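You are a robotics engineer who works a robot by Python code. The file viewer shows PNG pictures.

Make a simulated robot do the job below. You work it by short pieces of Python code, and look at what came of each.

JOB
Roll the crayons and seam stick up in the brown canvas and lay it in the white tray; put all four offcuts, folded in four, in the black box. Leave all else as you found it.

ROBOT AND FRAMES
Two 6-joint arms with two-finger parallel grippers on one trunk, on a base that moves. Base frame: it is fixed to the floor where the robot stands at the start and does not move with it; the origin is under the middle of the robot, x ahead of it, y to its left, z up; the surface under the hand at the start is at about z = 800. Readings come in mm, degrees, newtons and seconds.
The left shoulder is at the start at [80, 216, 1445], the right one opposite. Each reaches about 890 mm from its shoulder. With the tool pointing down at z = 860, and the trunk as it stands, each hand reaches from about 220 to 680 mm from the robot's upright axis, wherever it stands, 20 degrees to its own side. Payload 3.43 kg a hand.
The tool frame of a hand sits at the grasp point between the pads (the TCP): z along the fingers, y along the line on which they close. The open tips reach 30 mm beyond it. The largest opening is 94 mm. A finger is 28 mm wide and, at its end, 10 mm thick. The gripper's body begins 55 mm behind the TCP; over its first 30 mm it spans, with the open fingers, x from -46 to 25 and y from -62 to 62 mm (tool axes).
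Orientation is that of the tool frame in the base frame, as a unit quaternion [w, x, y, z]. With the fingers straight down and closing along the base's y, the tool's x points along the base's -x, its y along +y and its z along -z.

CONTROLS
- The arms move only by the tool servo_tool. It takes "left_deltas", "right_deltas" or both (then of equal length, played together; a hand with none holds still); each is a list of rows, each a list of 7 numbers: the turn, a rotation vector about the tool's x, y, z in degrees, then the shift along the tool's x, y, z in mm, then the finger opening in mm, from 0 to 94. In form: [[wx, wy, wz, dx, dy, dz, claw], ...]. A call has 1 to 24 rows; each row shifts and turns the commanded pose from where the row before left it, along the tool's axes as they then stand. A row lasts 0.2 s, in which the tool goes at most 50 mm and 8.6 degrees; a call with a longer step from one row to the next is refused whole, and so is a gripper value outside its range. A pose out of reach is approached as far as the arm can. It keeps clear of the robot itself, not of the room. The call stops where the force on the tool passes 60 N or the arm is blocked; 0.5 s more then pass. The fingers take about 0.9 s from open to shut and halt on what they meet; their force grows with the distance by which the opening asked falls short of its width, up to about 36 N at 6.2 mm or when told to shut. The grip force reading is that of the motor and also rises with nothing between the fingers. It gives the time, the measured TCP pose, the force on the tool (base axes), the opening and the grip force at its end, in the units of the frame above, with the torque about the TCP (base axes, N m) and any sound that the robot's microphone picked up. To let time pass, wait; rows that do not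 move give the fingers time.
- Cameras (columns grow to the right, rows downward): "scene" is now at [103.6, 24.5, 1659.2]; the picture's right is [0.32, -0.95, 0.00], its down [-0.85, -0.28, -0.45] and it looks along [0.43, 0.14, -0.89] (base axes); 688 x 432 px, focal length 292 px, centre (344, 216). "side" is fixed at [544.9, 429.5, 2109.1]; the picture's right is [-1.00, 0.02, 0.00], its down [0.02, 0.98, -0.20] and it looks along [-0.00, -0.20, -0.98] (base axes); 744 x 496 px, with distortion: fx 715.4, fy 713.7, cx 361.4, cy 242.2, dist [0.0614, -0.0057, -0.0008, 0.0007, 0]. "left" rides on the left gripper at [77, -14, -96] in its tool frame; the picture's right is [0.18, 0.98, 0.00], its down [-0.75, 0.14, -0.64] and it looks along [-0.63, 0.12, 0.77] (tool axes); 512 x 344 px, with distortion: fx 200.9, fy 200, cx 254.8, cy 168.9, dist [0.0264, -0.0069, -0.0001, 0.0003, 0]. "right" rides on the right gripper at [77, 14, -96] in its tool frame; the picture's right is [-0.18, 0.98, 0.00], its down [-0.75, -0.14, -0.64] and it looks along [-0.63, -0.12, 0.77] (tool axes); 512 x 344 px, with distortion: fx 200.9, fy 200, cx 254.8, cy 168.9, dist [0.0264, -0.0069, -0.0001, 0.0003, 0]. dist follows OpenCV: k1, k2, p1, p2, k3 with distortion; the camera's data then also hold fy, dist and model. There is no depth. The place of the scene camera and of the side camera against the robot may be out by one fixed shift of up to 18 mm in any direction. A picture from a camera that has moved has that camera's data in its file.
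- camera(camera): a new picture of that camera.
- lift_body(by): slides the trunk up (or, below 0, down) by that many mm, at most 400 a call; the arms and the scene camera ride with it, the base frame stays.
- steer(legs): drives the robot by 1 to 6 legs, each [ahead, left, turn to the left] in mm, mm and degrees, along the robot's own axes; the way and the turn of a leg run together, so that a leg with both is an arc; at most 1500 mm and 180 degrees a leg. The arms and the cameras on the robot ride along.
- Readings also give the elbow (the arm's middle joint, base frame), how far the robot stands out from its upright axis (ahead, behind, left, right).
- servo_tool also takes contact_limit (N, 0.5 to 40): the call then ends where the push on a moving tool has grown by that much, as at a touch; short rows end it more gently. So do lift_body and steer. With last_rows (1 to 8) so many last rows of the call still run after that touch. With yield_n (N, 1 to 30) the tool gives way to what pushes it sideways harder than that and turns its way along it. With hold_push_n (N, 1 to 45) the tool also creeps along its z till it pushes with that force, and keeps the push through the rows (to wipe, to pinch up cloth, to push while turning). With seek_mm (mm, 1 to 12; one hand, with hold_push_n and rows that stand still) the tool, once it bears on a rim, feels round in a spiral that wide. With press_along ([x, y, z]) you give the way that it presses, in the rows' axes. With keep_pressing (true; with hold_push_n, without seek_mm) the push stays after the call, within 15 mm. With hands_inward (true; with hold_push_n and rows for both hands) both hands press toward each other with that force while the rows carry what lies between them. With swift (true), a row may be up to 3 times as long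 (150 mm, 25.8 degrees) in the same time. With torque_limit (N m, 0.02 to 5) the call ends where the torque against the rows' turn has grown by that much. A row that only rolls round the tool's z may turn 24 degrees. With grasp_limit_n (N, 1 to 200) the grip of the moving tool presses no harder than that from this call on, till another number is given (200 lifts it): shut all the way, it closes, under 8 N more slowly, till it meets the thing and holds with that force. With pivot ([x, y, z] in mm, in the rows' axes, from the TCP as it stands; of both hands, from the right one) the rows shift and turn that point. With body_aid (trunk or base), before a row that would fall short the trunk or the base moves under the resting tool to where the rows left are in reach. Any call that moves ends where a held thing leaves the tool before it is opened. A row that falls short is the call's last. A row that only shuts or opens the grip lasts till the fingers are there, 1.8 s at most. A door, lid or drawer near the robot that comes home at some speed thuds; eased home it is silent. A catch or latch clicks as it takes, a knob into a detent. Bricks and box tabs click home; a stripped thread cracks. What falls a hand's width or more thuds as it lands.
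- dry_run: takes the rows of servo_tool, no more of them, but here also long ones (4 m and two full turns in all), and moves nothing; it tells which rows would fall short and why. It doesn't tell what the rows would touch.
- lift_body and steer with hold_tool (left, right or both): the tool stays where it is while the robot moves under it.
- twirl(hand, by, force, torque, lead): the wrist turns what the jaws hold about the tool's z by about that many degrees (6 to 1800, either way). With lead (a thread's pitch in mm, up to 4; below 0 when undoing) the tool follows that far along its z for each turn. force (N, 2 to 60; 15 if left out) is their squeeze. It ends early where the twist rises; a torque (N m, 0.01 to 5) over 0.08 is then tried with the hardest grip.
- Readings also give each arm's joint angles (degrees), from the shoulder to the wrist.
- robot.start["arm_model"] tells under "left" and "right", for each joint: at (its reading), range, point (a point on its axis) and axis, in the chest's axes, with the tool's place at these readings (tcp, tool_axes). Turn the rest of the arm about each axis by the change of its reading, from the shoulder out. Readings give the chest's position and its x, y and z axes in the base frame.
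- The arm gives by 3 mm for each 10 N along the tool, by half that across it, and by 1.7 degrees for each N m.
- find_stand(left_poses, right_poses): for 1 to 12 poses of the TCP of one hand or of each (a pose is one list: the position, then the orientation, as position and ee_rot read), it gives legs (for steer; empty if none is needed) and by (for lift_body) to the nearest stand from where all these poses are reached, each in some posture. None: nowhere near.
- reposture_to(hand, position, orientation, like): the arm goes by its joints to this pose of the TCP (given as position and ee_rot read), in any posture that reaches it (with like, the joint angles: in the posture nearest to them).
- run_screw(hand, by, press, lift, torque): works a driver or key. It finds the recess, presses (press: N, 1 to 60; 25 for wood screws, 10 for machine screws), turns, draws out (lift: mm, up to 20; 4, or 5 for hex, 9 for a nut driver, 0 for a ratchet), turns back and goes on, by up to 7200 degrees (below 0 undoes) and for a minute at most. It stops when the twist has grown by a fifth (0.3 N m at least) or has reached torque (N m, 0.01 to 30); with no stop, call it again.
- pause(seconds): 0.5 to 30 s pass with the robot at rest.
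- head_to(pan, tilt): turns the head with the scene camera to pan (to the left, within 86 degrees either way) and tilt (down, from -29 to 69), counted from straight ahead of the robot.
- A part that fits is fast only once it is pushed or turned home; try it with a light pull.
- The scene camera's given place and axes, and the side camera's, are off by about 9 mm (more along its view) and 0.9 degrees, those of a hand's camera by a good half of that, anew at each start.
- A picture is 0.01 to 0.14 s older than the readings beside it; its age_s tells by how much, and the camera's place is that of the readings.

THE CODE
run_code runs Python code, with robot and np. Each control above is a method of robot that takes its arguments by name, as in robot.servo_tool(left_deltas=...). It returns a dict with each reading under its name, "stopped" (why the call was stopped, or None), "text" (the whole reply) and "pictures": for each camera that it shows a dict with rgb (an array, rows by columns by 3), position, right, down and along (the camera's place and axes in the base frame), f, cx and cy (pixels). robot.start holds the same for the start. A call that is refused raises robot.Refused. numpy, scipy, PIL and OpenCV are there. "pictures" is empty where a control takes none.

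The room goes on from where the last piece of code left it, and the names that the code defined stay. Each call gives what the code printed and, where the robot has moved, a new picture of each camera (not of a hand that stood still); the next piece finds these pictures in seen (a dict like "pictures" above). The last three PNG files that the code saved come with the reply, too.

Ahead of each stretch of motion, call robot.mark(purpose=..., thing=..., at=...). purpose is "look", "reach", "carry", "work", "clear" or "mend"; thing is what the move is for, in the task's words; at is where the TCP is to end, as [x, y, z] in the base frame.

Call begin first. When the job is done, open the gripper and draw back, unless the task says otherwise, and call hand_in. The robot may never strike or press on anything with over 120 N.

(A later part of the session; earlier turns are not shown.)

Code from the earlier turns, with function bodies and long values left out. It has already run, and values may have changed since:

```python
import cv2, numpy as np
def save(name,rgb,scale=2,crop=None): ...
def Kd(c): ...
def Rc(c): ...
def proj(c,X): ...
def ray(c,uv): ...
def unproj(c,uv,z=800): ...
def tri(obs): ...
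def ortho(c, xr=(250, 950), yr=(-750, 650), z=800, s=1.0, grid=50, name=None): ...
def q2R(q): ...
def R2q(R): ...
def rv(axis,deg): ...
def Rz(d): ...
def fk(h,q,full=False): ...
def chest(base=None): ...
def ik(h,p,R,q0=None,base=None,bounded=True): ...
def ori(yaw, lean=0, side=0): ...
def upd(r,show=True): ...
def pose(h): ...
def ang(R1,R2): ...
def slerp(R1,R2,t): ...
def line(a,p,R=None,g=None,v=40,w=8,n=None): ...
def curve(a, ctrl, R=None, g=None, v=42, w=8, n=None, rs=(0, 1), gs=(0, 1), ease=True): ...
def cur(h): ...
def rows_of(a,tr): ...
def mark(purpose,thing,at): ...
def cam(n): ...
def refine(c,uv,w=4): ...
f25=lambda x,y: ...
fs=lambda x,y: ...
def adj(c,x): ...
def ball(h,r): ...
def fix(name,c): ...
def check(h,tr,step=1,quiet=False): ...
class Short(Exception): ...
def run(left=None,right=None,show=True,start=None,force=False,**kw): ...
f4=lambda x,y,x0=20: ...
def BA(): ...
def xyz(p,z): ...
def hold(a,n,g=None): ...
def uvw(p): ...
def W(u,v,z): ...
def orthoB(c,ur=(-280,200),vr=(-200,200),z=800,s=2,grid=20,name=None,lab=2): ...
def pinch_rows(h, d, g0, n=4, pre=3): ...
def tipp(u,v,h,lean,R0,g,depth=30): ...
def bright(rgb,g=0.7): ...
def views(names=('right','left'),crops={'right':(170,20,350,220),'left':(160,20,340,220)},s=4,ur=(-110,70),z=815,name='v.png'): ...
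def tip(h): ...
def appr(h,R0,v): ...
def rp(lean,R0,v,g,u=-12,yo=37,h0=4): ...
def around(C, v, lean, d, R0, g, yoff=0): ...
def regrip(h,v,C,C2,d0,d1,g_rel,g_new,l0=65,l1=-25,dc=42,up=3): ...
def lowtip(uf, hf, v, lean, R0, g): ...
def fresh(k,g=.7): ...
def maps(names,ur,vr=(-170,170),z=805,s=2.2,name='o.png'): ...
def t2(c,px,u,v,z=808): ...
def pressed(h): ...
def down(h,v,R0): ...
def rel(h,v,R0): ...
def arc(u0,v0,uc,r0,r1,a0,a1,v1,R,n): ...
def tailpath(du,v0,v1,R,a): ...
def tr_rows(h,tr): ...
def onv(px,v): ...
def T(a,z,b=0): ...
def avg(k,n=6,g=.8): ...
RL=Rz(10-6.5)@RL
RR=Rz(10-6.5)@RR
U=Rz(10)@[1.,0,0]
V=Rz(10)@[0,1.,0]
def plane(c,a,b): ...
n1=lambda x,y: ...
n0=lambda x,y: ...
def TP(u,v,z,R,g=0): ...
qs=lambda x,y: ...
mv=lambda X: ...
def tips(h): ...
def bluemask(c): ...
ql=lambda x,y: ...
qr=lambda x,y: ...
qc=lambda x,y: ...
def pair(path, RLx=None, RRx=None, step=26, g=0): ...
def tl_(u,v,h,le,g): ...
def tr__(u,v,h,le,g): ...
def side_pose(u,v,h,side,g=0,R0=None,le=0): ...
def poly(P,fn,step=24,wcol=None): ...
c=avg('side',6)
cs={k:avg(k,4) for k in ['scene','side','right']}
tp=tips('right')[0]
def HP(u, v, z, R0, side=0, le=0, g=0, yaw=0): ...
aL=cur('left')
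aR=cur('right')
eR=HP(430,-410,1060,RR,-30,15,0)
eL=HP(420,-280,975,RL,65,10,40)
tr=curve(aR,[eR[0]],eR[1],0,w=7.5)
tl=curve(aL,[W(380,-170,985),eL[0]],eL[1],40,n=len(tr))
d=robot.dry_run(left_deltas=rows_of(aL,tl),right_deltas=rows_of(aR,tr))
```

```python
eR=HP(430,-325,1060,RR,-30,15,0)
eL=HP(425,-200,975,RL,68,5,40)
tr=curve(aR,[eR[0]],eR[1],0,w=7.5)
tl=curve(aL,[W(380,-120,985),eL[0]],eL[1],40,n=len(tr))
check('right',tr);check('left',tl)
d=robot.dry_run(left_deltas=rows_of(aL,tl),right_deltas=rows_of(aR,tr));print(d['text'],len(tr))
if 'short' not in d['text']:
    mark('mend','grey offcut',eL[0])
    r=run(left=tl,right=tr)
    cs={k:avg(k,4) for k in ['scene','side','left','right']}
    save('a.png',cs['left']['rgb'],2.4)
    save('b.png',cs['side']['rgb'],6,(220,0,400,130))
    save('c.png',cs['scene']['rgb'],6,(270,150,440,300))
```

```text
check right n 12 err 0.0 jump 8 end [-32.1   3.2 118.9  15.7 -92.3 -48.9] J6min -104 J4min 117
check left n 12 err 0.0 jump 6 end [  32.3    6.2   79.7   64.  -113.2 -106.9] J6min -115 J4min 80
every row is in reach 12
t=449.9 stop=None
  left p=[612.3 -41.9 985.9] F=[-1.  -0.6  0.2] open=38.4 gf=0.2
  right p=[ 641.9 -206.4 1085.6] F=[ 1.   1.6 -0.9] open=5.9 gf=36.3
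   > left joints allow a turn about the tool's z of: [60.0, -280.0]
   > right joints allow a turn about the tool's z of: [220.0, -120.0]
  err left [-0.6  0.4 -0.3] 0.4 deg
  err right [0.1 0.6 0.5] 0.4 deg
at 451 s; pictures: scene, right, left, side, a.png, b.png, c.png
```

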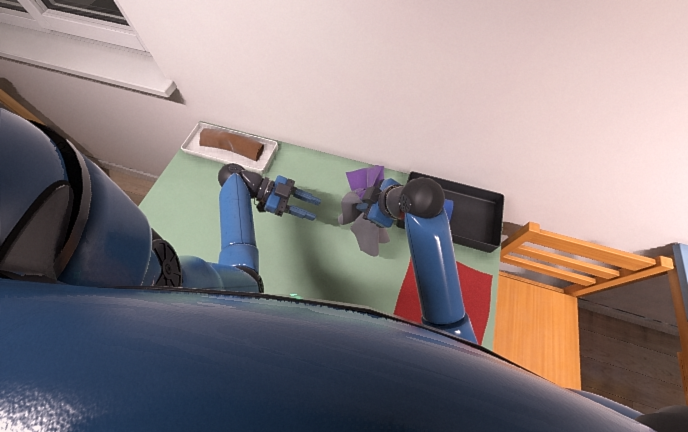

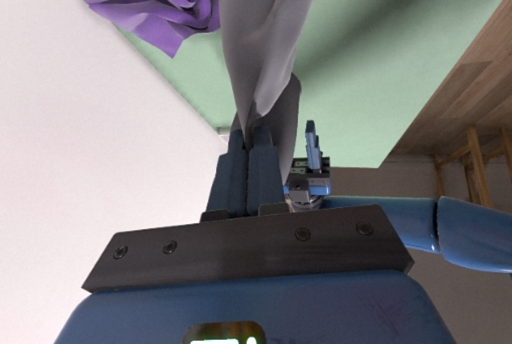

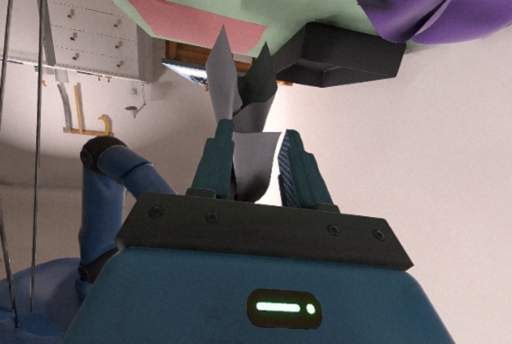

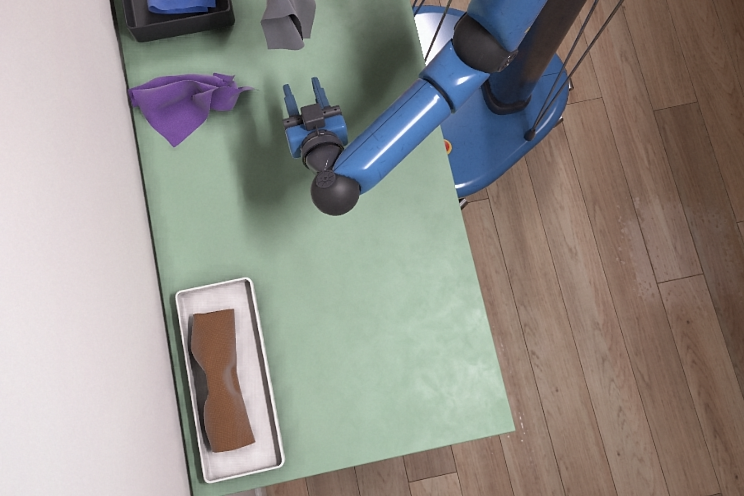

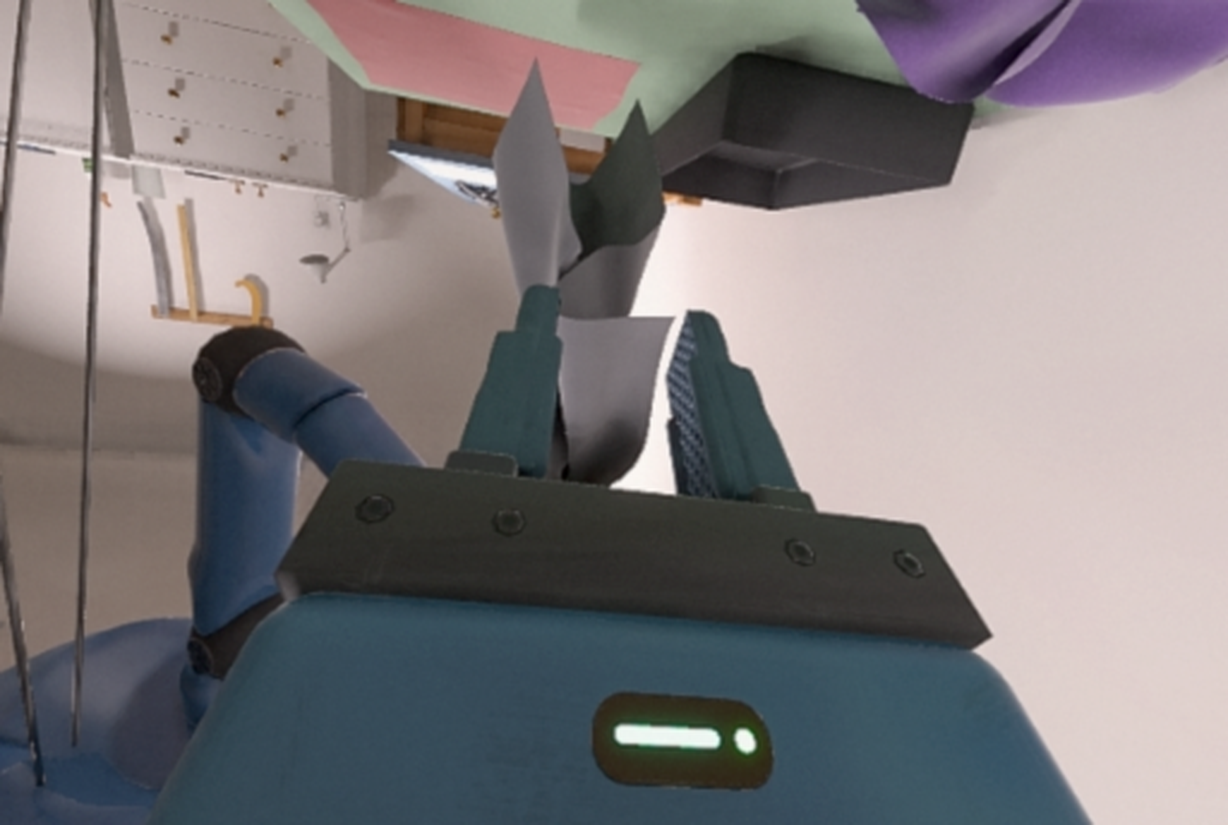

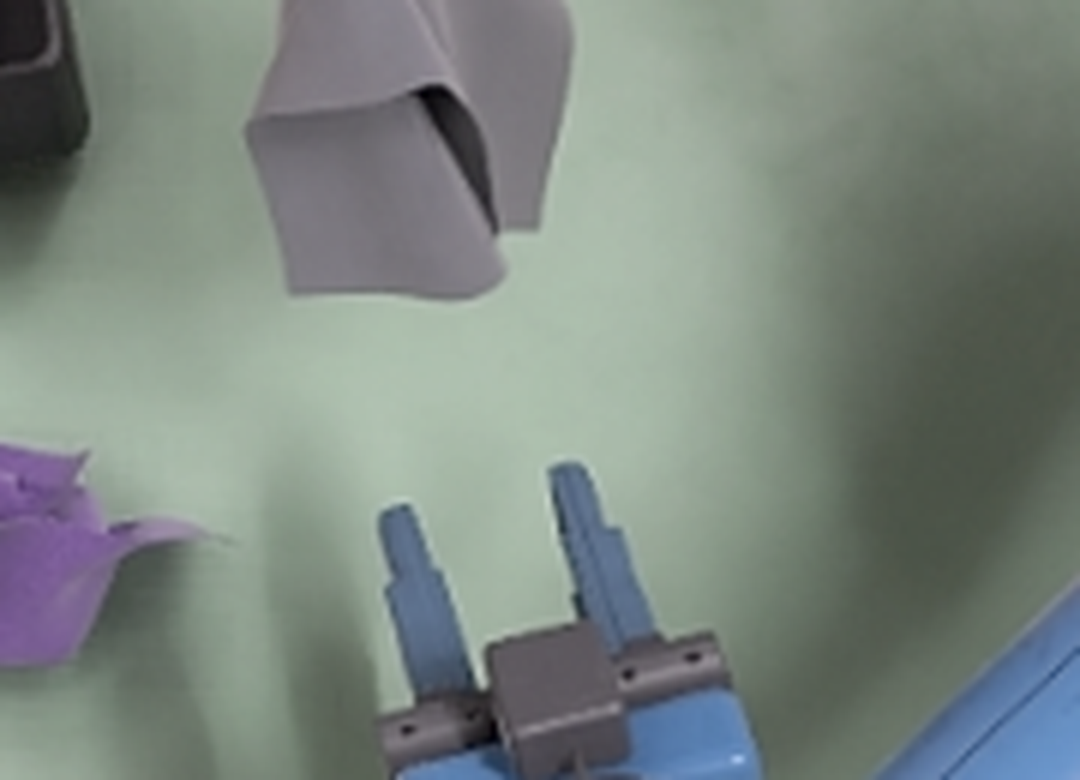

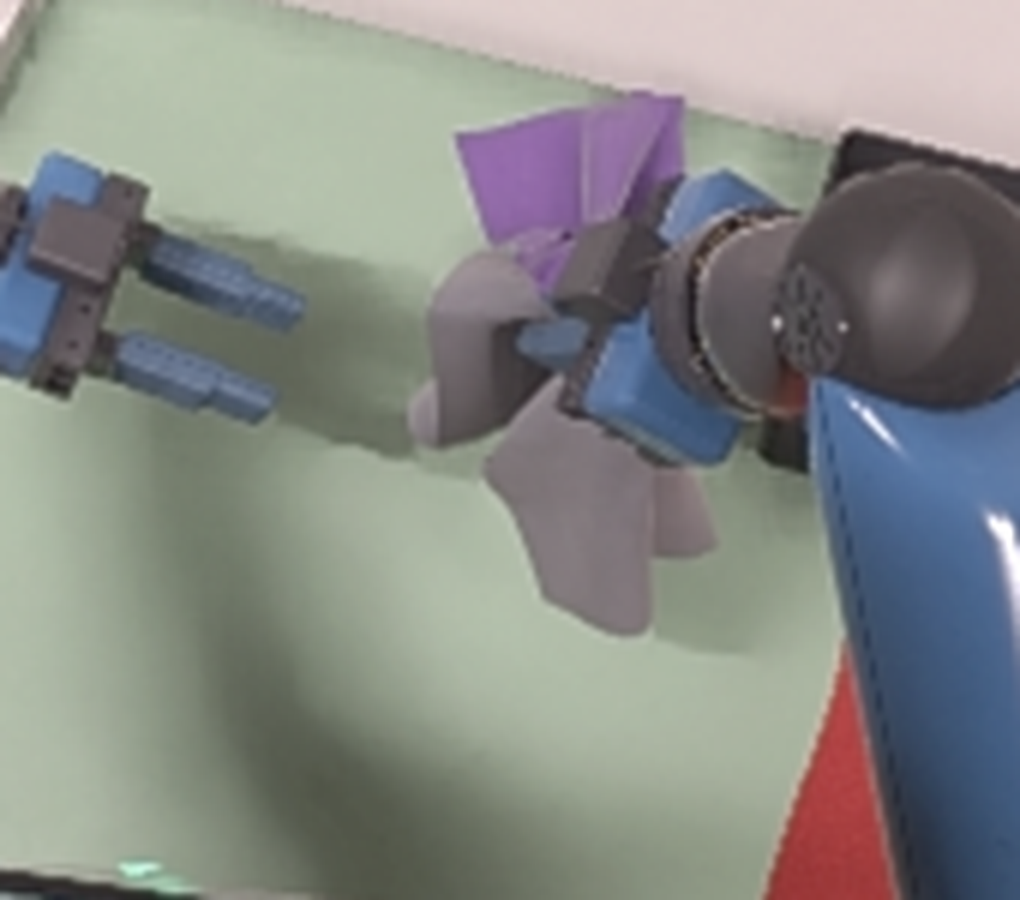

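```python
save('a.png',cs['left']['rgb'],5,(180,10,330,210))
def epi(c1,px,c2,zs):
    for z in zs:
        X=unproj(c1,[px],z)[0];print('  ',z,uvw(X)[0],proj(c2,X)[0],proj(cs['scene'],X)[0])
for nm,obs in [('A',[('side',(268.3,49)),('left',(280,132.3))])]:
    X,e=tri([(cs[k],np.array(px,float)) for k,px in obs]);print(nm,uvw(X)[0],e,proj(cs['scene'],X),proj(cs['right'],X))
for px in [(261,21.5),(304,46),(310,38.5),(292,14.5)]:
    print(px);epi(cs['side'],px,cs['left'],[860,900,940,970,1000,1030,1060])
```

```text
A [ 465.9 -276.9  973.8] [array([ 0.3, -0.2]), array([0.5, 0. ])] [[346.7 204.3]] [[246.   94.4]]
(261, 21.5)
   860 [ 473.5 -393.1  860. ] [277.8  48.8] [382.5 230.1]
   900 [ 472.2 -370.6  900. ] [276.2  75. ] [376.8 222.9]
   940 [ 470.8 -348.2  940. ] [274.5 102.7] [370.5 215.2]
   970 [ 469.8 -331.4  970. ] [273.1 124.5] [365.5 209. ]
   1000 [ 468.9 -314.6 1000. ] [271.7 147.2] [360.2 202.4]
   1030 [ 467.9 -297.7 1030. ] [270.3 171.1] [354.5 195.4]
   1060 [ 466.9 -280.9 1060. ] [268.8 196.2] [348.5 187.9]
(304, 46)
   860 [ 402.6 -328.2  860. ] [235.1  23.5] [356.1 244.3]
   900 [ 403.5 -307.9  900. ] [233.3  58.1] [350. 237.]
   940 [ 404.5 -287.5  940. ] [231.3  94.4] [343.5 229.2]
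   970 [ 405.1 -272.2  970. ] [229.8 122.9] [338.3 222.9]
   1000 [ 405.8 -256.9 1000. ] [228.1 152.6] [332.7 216.2]
   1030 [ 406.5 -241.6 1030. ] [226.4 183.7] [326.8 209. ]
   1060 [ 407.2 -226.3 1060. ] [224.5 216.5] [320.5 201.5]
(310, 38.5)
   860 [ 388.6 -341.   860. ] [223.1  24.6] [358.8 249.6]
   900 [ 390.  -320.2  900. ] [221.4  57.9] [352.7 242.3]
   940 [ 391.3 -299.5  940. ] [219.6  92.9] [346.1 234.4]
   970 [ 392.4 -283.9  970. ] [218.1 120.4] [340.9 228.1]
   1000 [ 393.4 -268.3 1000. ] [216.6 149. ] [335.2 221.3]
   1030 [ 394.4 -252.7 1030. ] [214.9 179. ] [329.3 214.2]
   1060 [ 395.4 -237.1 1060. ] [213.1 210.6] [322.9 206.6]
(292, 14.5)
   860 [ 413.  -395.9  860. ] [239.   41.2] [378.4 247.6]
   900 [ 413.6 -373.4  900. ] [237.6  68.2] [372.5 240.4]
   940 [ 414.2 -350.9  940. ] [236.   96.7] [366.  232.5]
   970 [ 414.7 -334.   970. ] [234.8 119.2] [360.8 226.2]
   1000 [ 415.1 -317.1 1000. ] [233.4 142.6] [355.3 219.5]
   1030 [ 415.6 -300.2 1030. ] [232.1 167.2] [349.5 212.3]
   1060 [ 416.  -283.3 1060. ] [230.6 193.1] [343.2 204.7]
at 451 s; pictures: a.png
```

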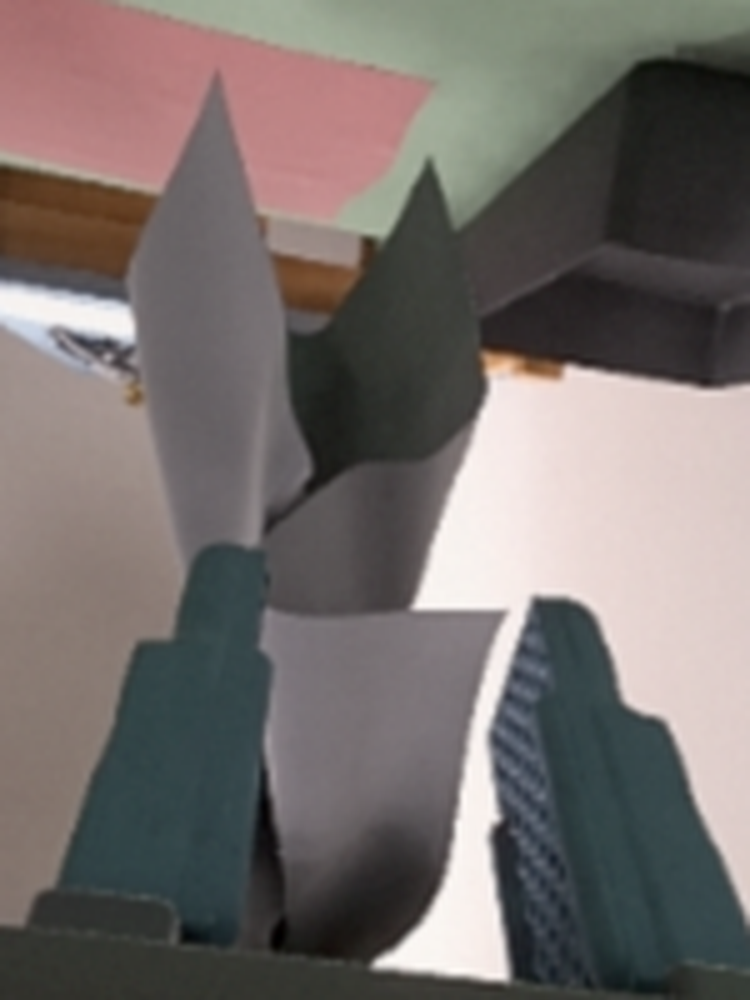

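```python
aR=cur('right')
eR=HP(432,-315,1062,RR,-4,14,0)
tr=curve(aR,[eR[0]],eR[1],0,w=6.5)
e=check('right',tr)
if e<1:
    mark('mend','grey offcut',eR[0])
    r=run(right=tr)
    cs={k:avg(k,4) for k in ['scene','side','left','right']}
    save('a.png',cs['left']['rgb'],5,(180,10,330,210))
    save('b.png',cs['side']['rgb'],6,(220,0,400,130))
    save('c.png',cs['scene']['rgb'],6,(270,150,440,300))
```

```text
check right n 4 err 0.0 jump 6 end [ -44.3   15.9  108.6   -7.5 -111.5  -48.6] J6min -111 J4min 109
t=452.4 stop=None
  left p=[612.8 -41.7 985.4] F=[-1.4 -2.   1.4] open=38.4 gf=0.2
  right p=[ 641.2 -184.3 1091.2] F=[0.6 1.5 0.3] open=5.9 gf=36.0
   > right joints allow a turn about the tool's z of: [220.0, -120.0]
  err right [0.9 0.2 0.2] 0.4 deg
at 454 s; pictures: scene, right, side, a.png, b.png, c.png
```

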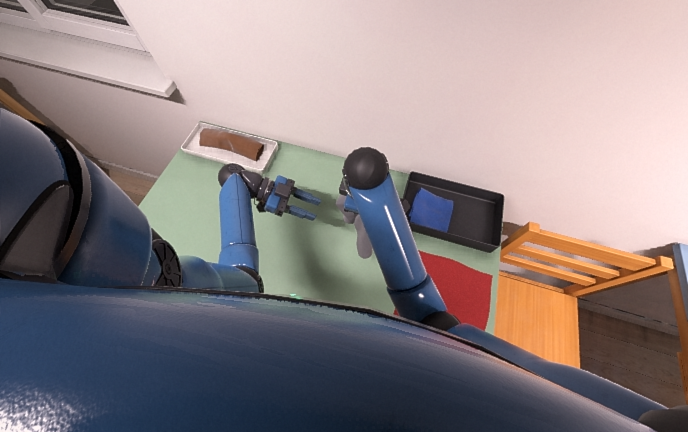

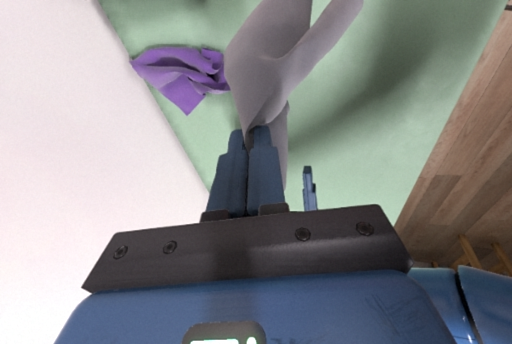

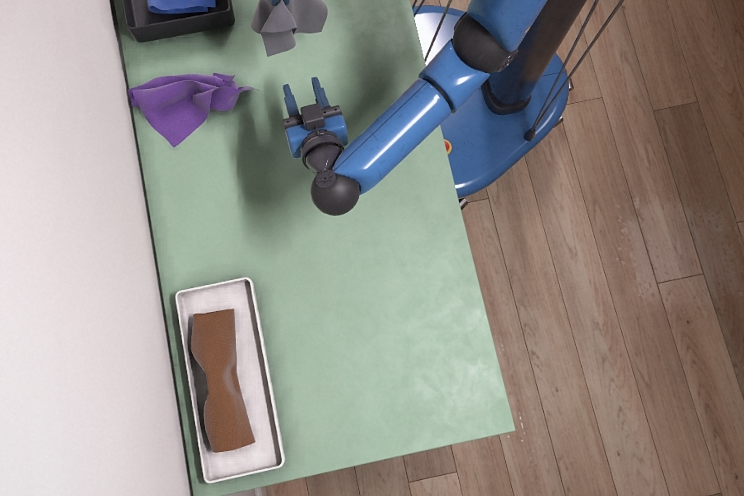

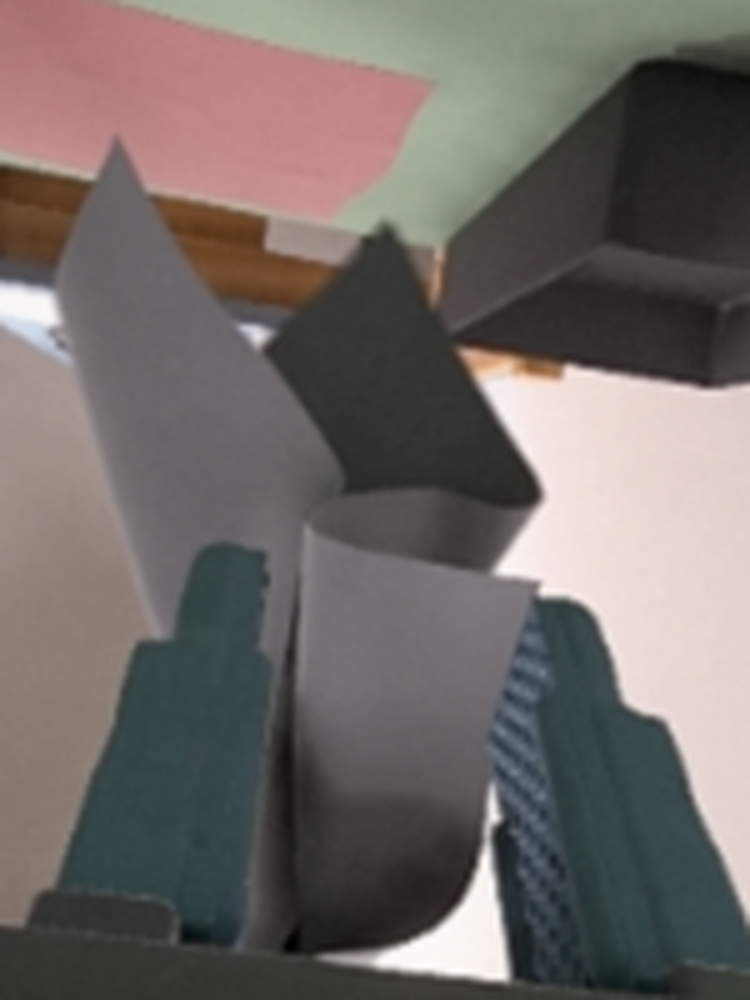

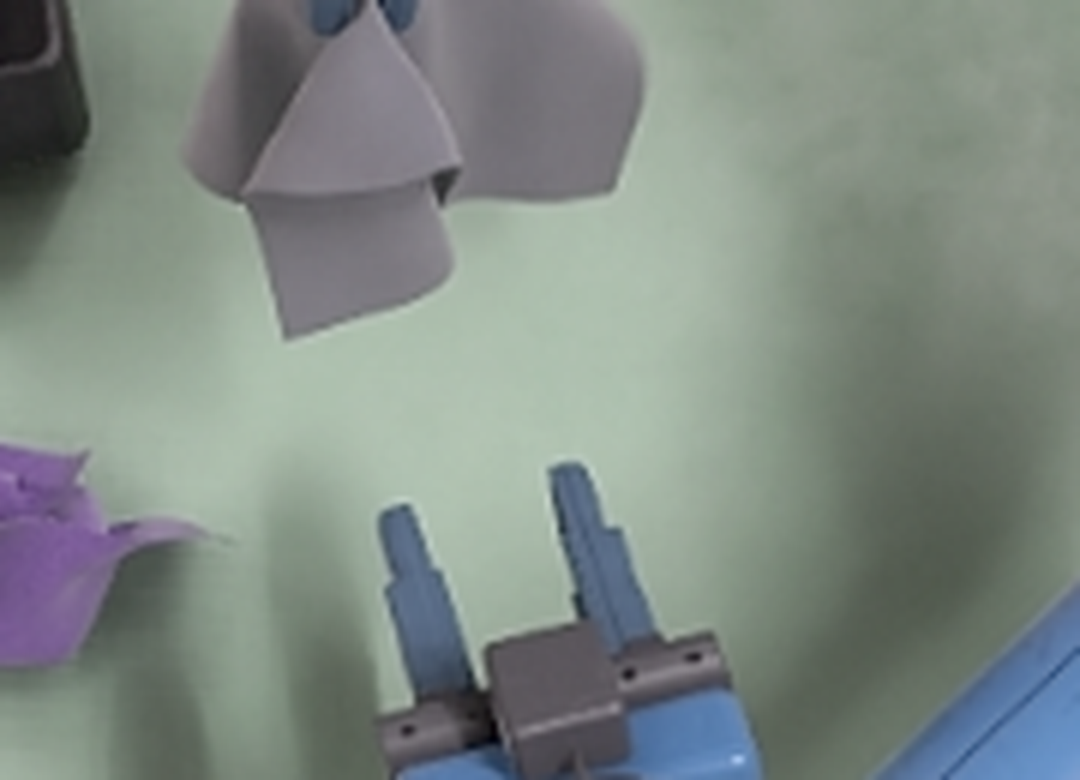

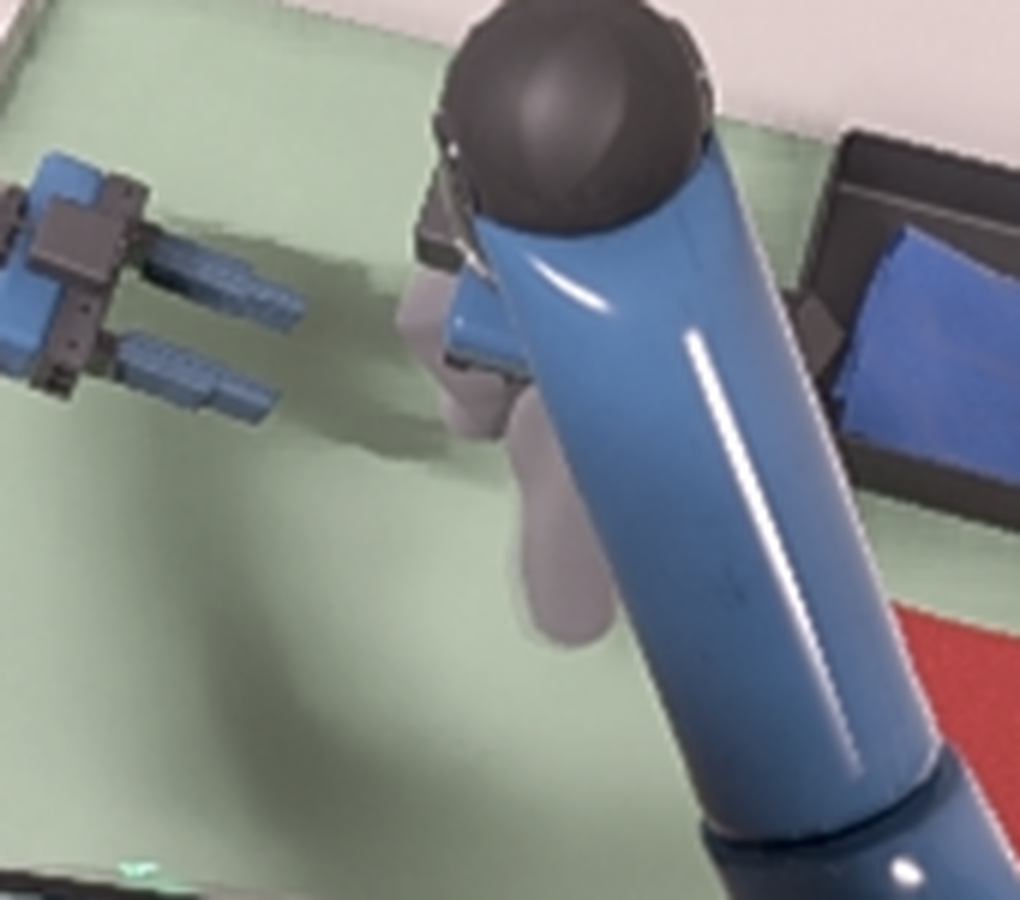

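```python
aR=cur('right')
eR=HP(466,-315,1066,Rz(80)@RR,-12,12,0)
tr=curve(aR,[eR[0]],eR[1],0,w=8)
e=check('right',tr)
d=robot.dry_run(right_deltas=rows_of(aR,tr));print(d['text'],len(tr))
if e<1 and 'short' not in d['text']:
    mark('mend','grey offcut',eR[0])
    r=run(right=tr)
    robot.pause(seconds=0.5)
    cs={k:avg(k,4) for k in ['scene','side','left','right']}
    save('a.png',cs['left']['rgb'],5,(180,10,330,210))
    save('b.png',cs['side']['rgb'],6,(220,0,400,130))
    save('c.png',cs['right']['rgb'],2)
```

```text
check right n 10 err 0.0 jump 8 end [ -37.2   17.5  106.5    2.1 -107.1 -130.4] J6min -111 J4min 107
every row is in reach 10
t=456.5 stop=None
  left p=[612.8 -42.1 985.5] F=[-0.6 -1.7  1.5] open=38.4 gf=0.1
  right p=[ 674.9 -182.7 1093.9] F=[0.2 1.3 0.1] open=5.7 gf=36.3
   > right joints allow a turn about the tool's z of: [300.0, -40.0]
  err right [-0.6 -0.3 -0.8] 0.5 deg
at 459 s; pictures: scene, right, side, a.png, b.png, c.png
```

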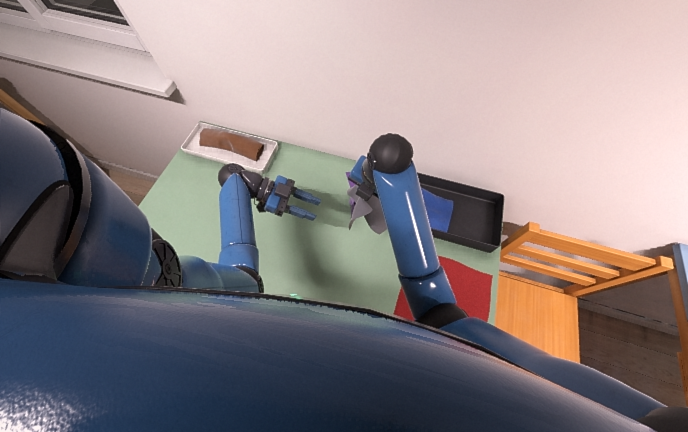

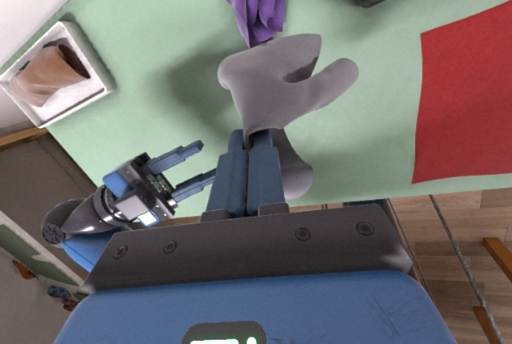

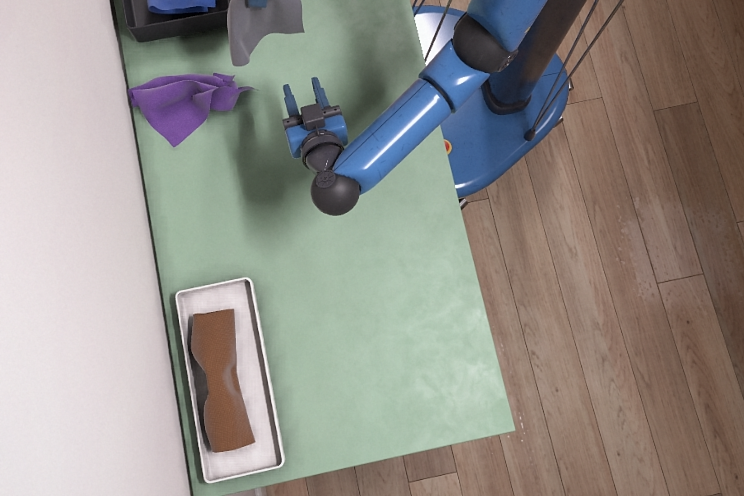

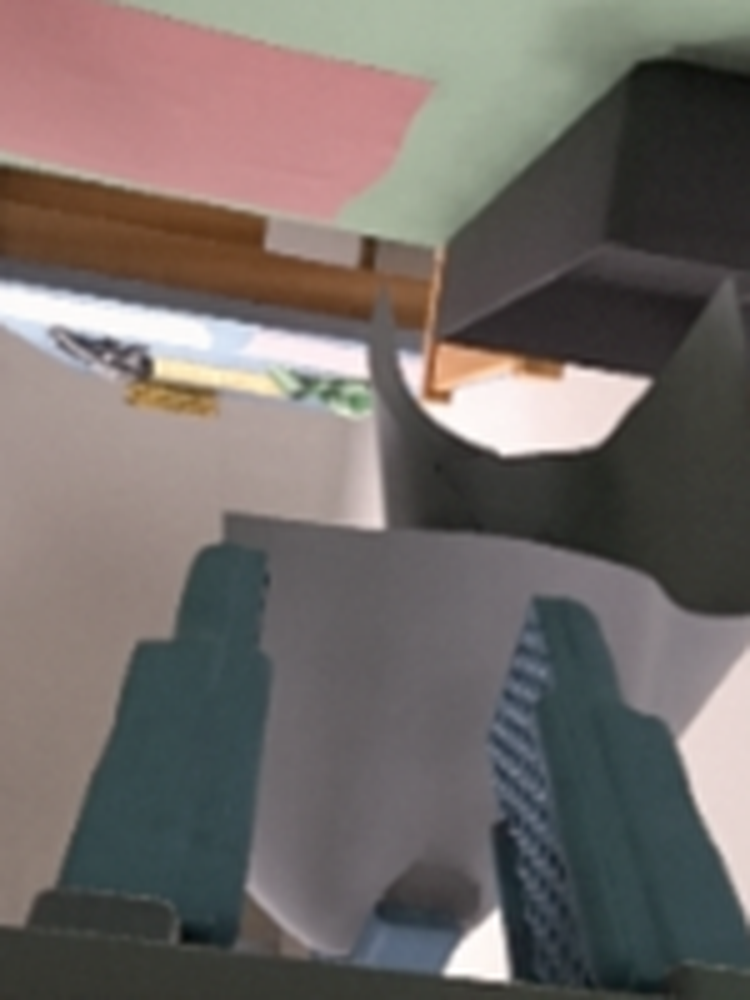

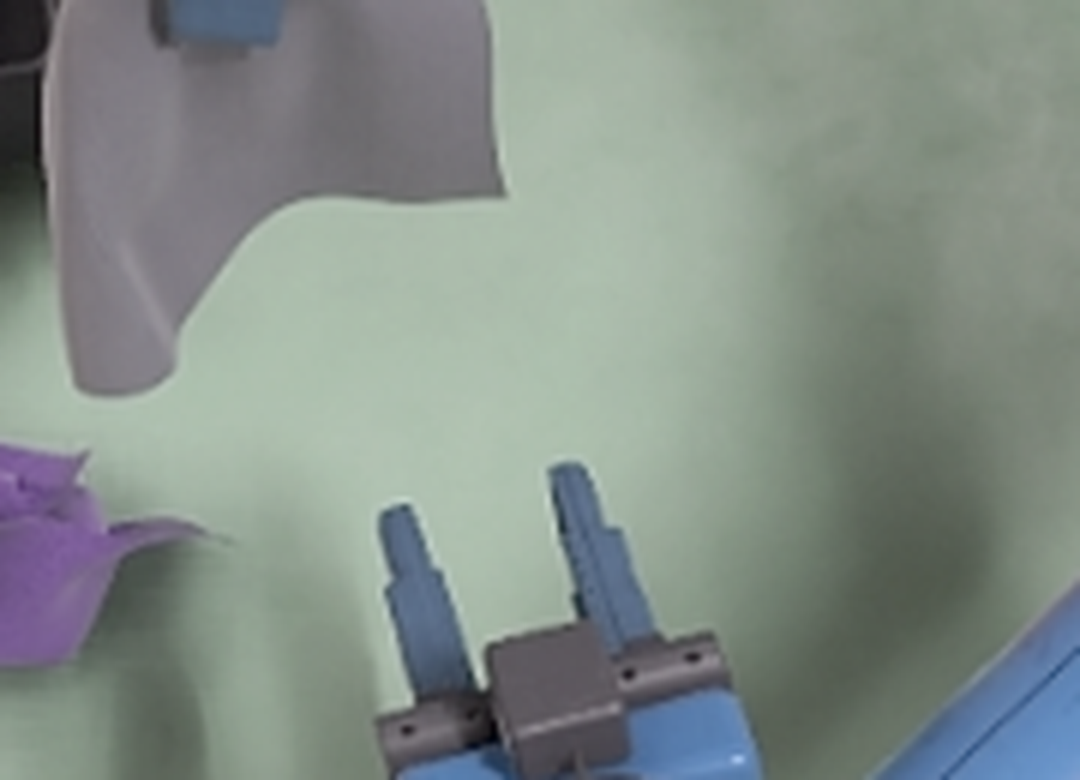

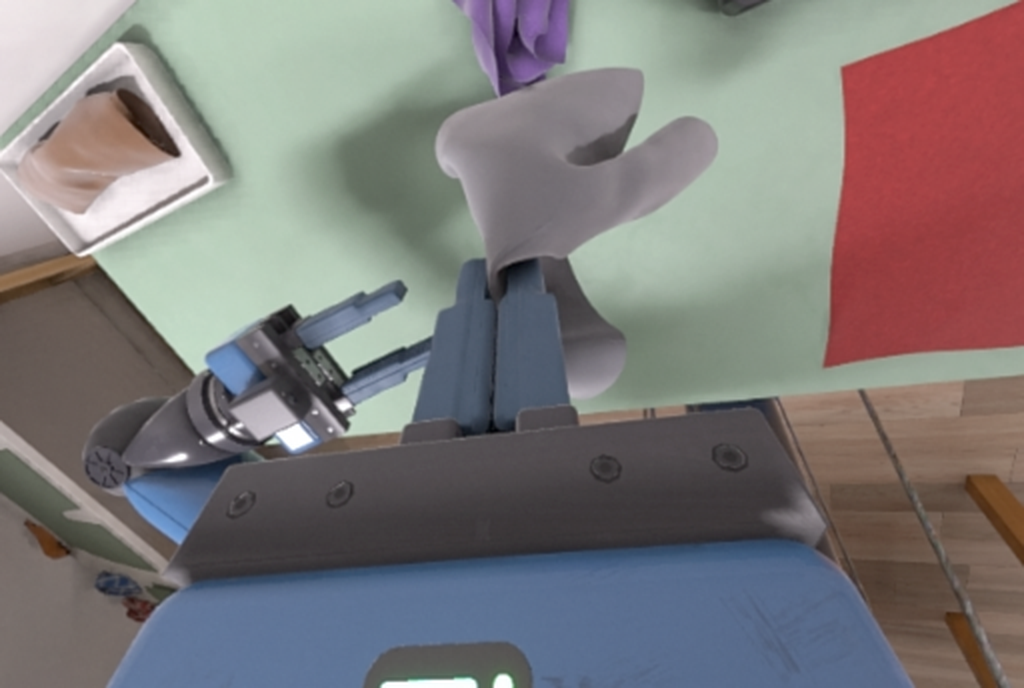

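```python
X,e=tri([(cs['side'],np.array((304.6,33.))),(cs['left'],np.array((224.8,112.4)))]);print(uvw(X)[0],e)
X2,e=tri([(cs['side'],np.array((286,33.5))),(cs['left'],np.array((253,115.8)))]);print(uvw(X2)[0],e)
aR=cur('right');aL=cur('left')
tp,Rr=tips('right')
yw=-55
tpn=W(478,-320,1066)
eR=(tpn-30*(Rz(yw)@Rr)[:,2],Rz(yw)@Rr,0)
Xn=tpn+Rz(yw)@(X-tp);print('corner',uvw(Xn)[0])
RLn=Rz(35)@rv(U,-68)@RL
eL=(Xn+np.array([0,0,14])-(30+35)*RLn[:,2],RLn,40)
tr=curve(aR,[eR[0]],eR[1],0,w=7)
tl=curve(aL,[eL[0]],eL[1],40,n=len(tr))
check('right',tr);check('left',tl)
d=robot.dry_run(left_deltas=rows_of(aL,tl),right_deltas=rows_of(aR,tr));print(d['text'],len(tr))
if 'short' not in d['text']:
    mark('mend','grey offcut',eL[0])
    r=run(left=tl,right=tr)
    cs={k:avg(k,4) for k in ['scene','side','left','right']}
    save('a.png',cs['left']['rgb'],5,(180,10,330,210))
    save('b.png',cs['side']['rgb'],6,(220,0,400,130))
    print({k:proj(cs[k],Xn) for k in cs})
```

```text
[ 399.4 -300.5  961.1] [array([-0.,  0.]), array([-0., -0.])]
[ 433.2 -305.6  960.8] [array([-1. ,  0.4]), array([-1.4, -0.1])]
corner [ 452.1 -257.5  961.8]
check right n 8 err 0.0 jump 7 end [ -43.4   21.8   99.8  -14.9 -110.6  -76.4] J6min -111 J4min 100
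check left n 8 err 0.0 jump 4 end [ 30.8 -13.1 102.5  68.  -86.  -89. ] J6min -111 J4min 82
every row is in reach 8
t=463.9 stop=None
  left p=[ 613.9  -78.1 1001.1] F=[-0.3  0.1  1.4] open=38.4 gf=0.1
  right p=[ 684.5 -177.9 1095.3] F=[ 0.4 -0.6 -0.1] open=5.7 gf=36.2
   > left joints allow a turn about the tool's z of: [80.0, -260.0]
   > right joints allow a turn about the tool's z of: [240.0, -90.0]
  err left [-0.4  0.4  0.9] 0.1 deg
  err right [0.1 0.1 0.7] 0.3 deg
{'scene': array([[338.7, 208.6]]), 'side': array([[279.3,  60.9]]), 'left': array([[259.5, 104.1]]), 'right': array([[281.5, 156.8]])}
at 466 s; pictures: scene, right, left, side, a.png, b.png
```

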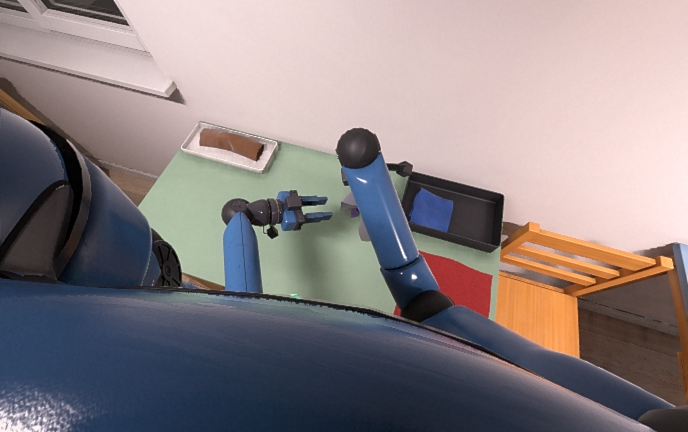

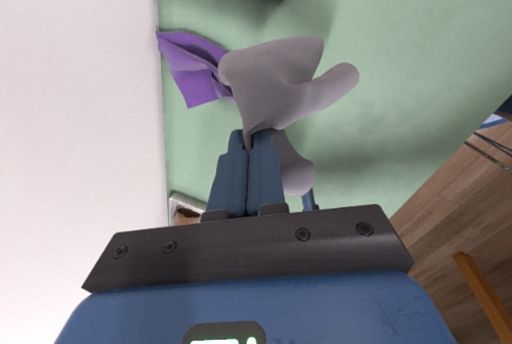

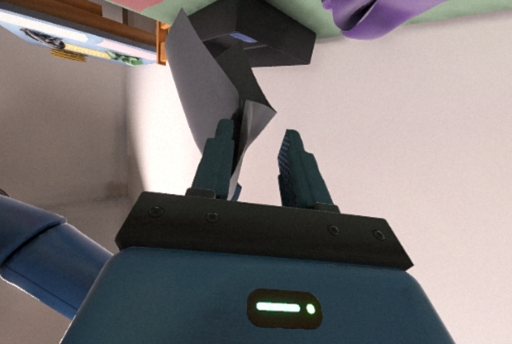

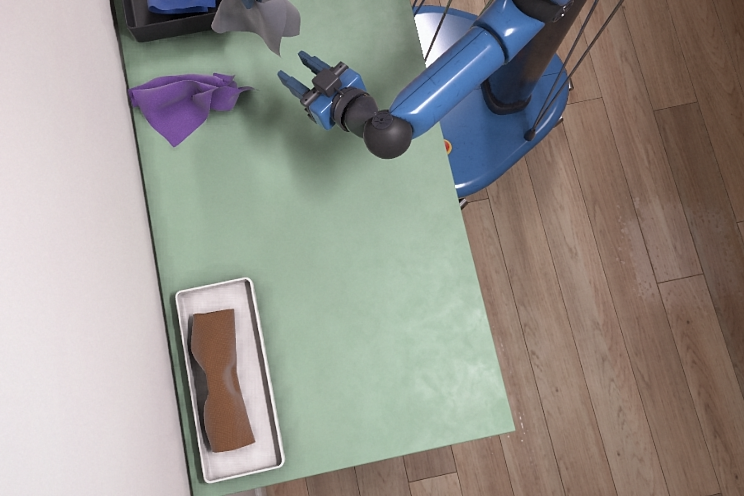

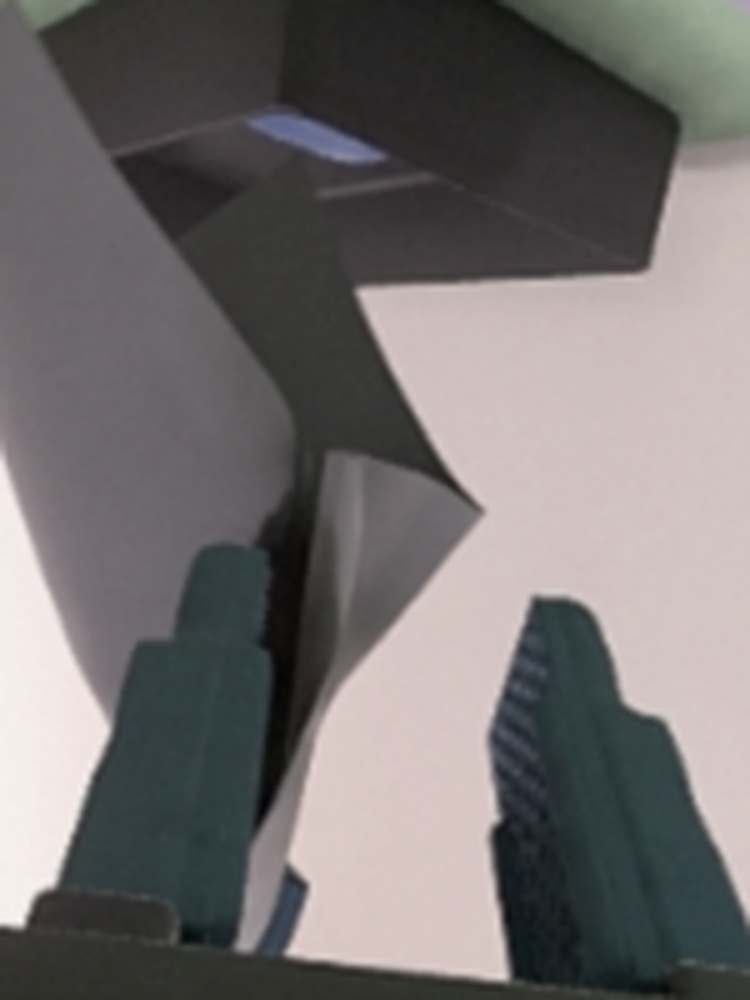

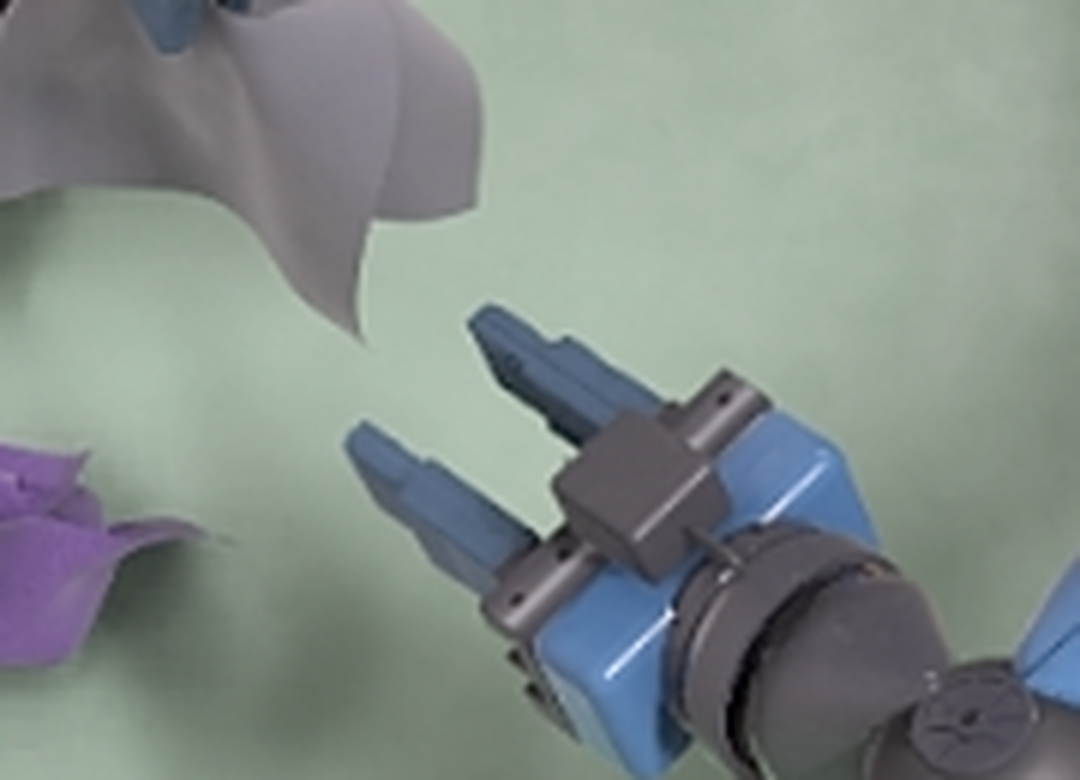

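```python
X,e=tri([(cs['side'],np.array((280.7,57.5))),(cs['left'],np.array((246,100)))]);print(uvw(X)[0],e)
aL=cur('left');R=aL[1]
print('in tool',R.T@(X-tips('left')[0]))
goal=X-13*R[:,0]+22*R[:,2]-30*R[:,2]-2*R[:,1]
t=curve(aL,[goal-25*R[:,2],goal],R,40,n=5)
if abs(e[1]).max()<3:
    mark('mend','grey offcut',goal)
    r=run(left=t)
    cs={k:avg(k,3) for k in ['side','left']}
    save('a.png',cs['left']['rgb'],5,(180,10,330,210))
    save('b.png',cs['side']['rgb'],6,(220,0,400,130))
```

```text
[ 446.4 -266.3  959.6] [array([ 1. , -1.3]), array([ 3.1, -0.4])]
in tool [14.3 -9.6 45.6]
at 466 s; pictures: none, as the robot has not moved
```

```python
X,e=tri([(cs['side'],np.array((280.7,57.5))),(cs['left'],np.array((251.5,100.6)))]);print(uvw(X)[0],e)
print('in tool',R.T@(X-tips('left')[0]))
goal=X-13*R[:,0]+22*R[:,2]-30*R[:,2]-1*R[:,1]
t=curve(aL,[goal-25*R[:,2],goal],R,40,n=5)
if abs(e[1]).max()<3:
    mark('mend','grey offcut',goal)
    r=run(left=t)
    cs={k:avg(k,3) for k in ['side','left']}
    save('a.png',cs['left']['rgb'],5,(180,10,330,210))
    save('b.png',cs['side']['rgb'],6,(220,0,400,130))
```

```text
[ 448.3 -264.4  959.9] [array([ 0.1, -0.2]), array([ 0.4, -0.1])]
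in tool [14.2 -6.9 45. ]
t=468.1 stop=None
  left p=[ 652.4 -128.2  974.6] F=[-1.5  1.2  1.7] open=38.4 gf=0.0
  right p=[ 684.7 -178.  1095.2] F=[ 0.5 -1.  -0.8] open=5.7 gf=36.1
   > left joints allow a turn about the tool's z of: [80.0, -260.0]
  err left [ 0.5 -0.8 -0.4] 0.2 deg
at 468 s; pictures: scene, left, side, a.png, b.png
```

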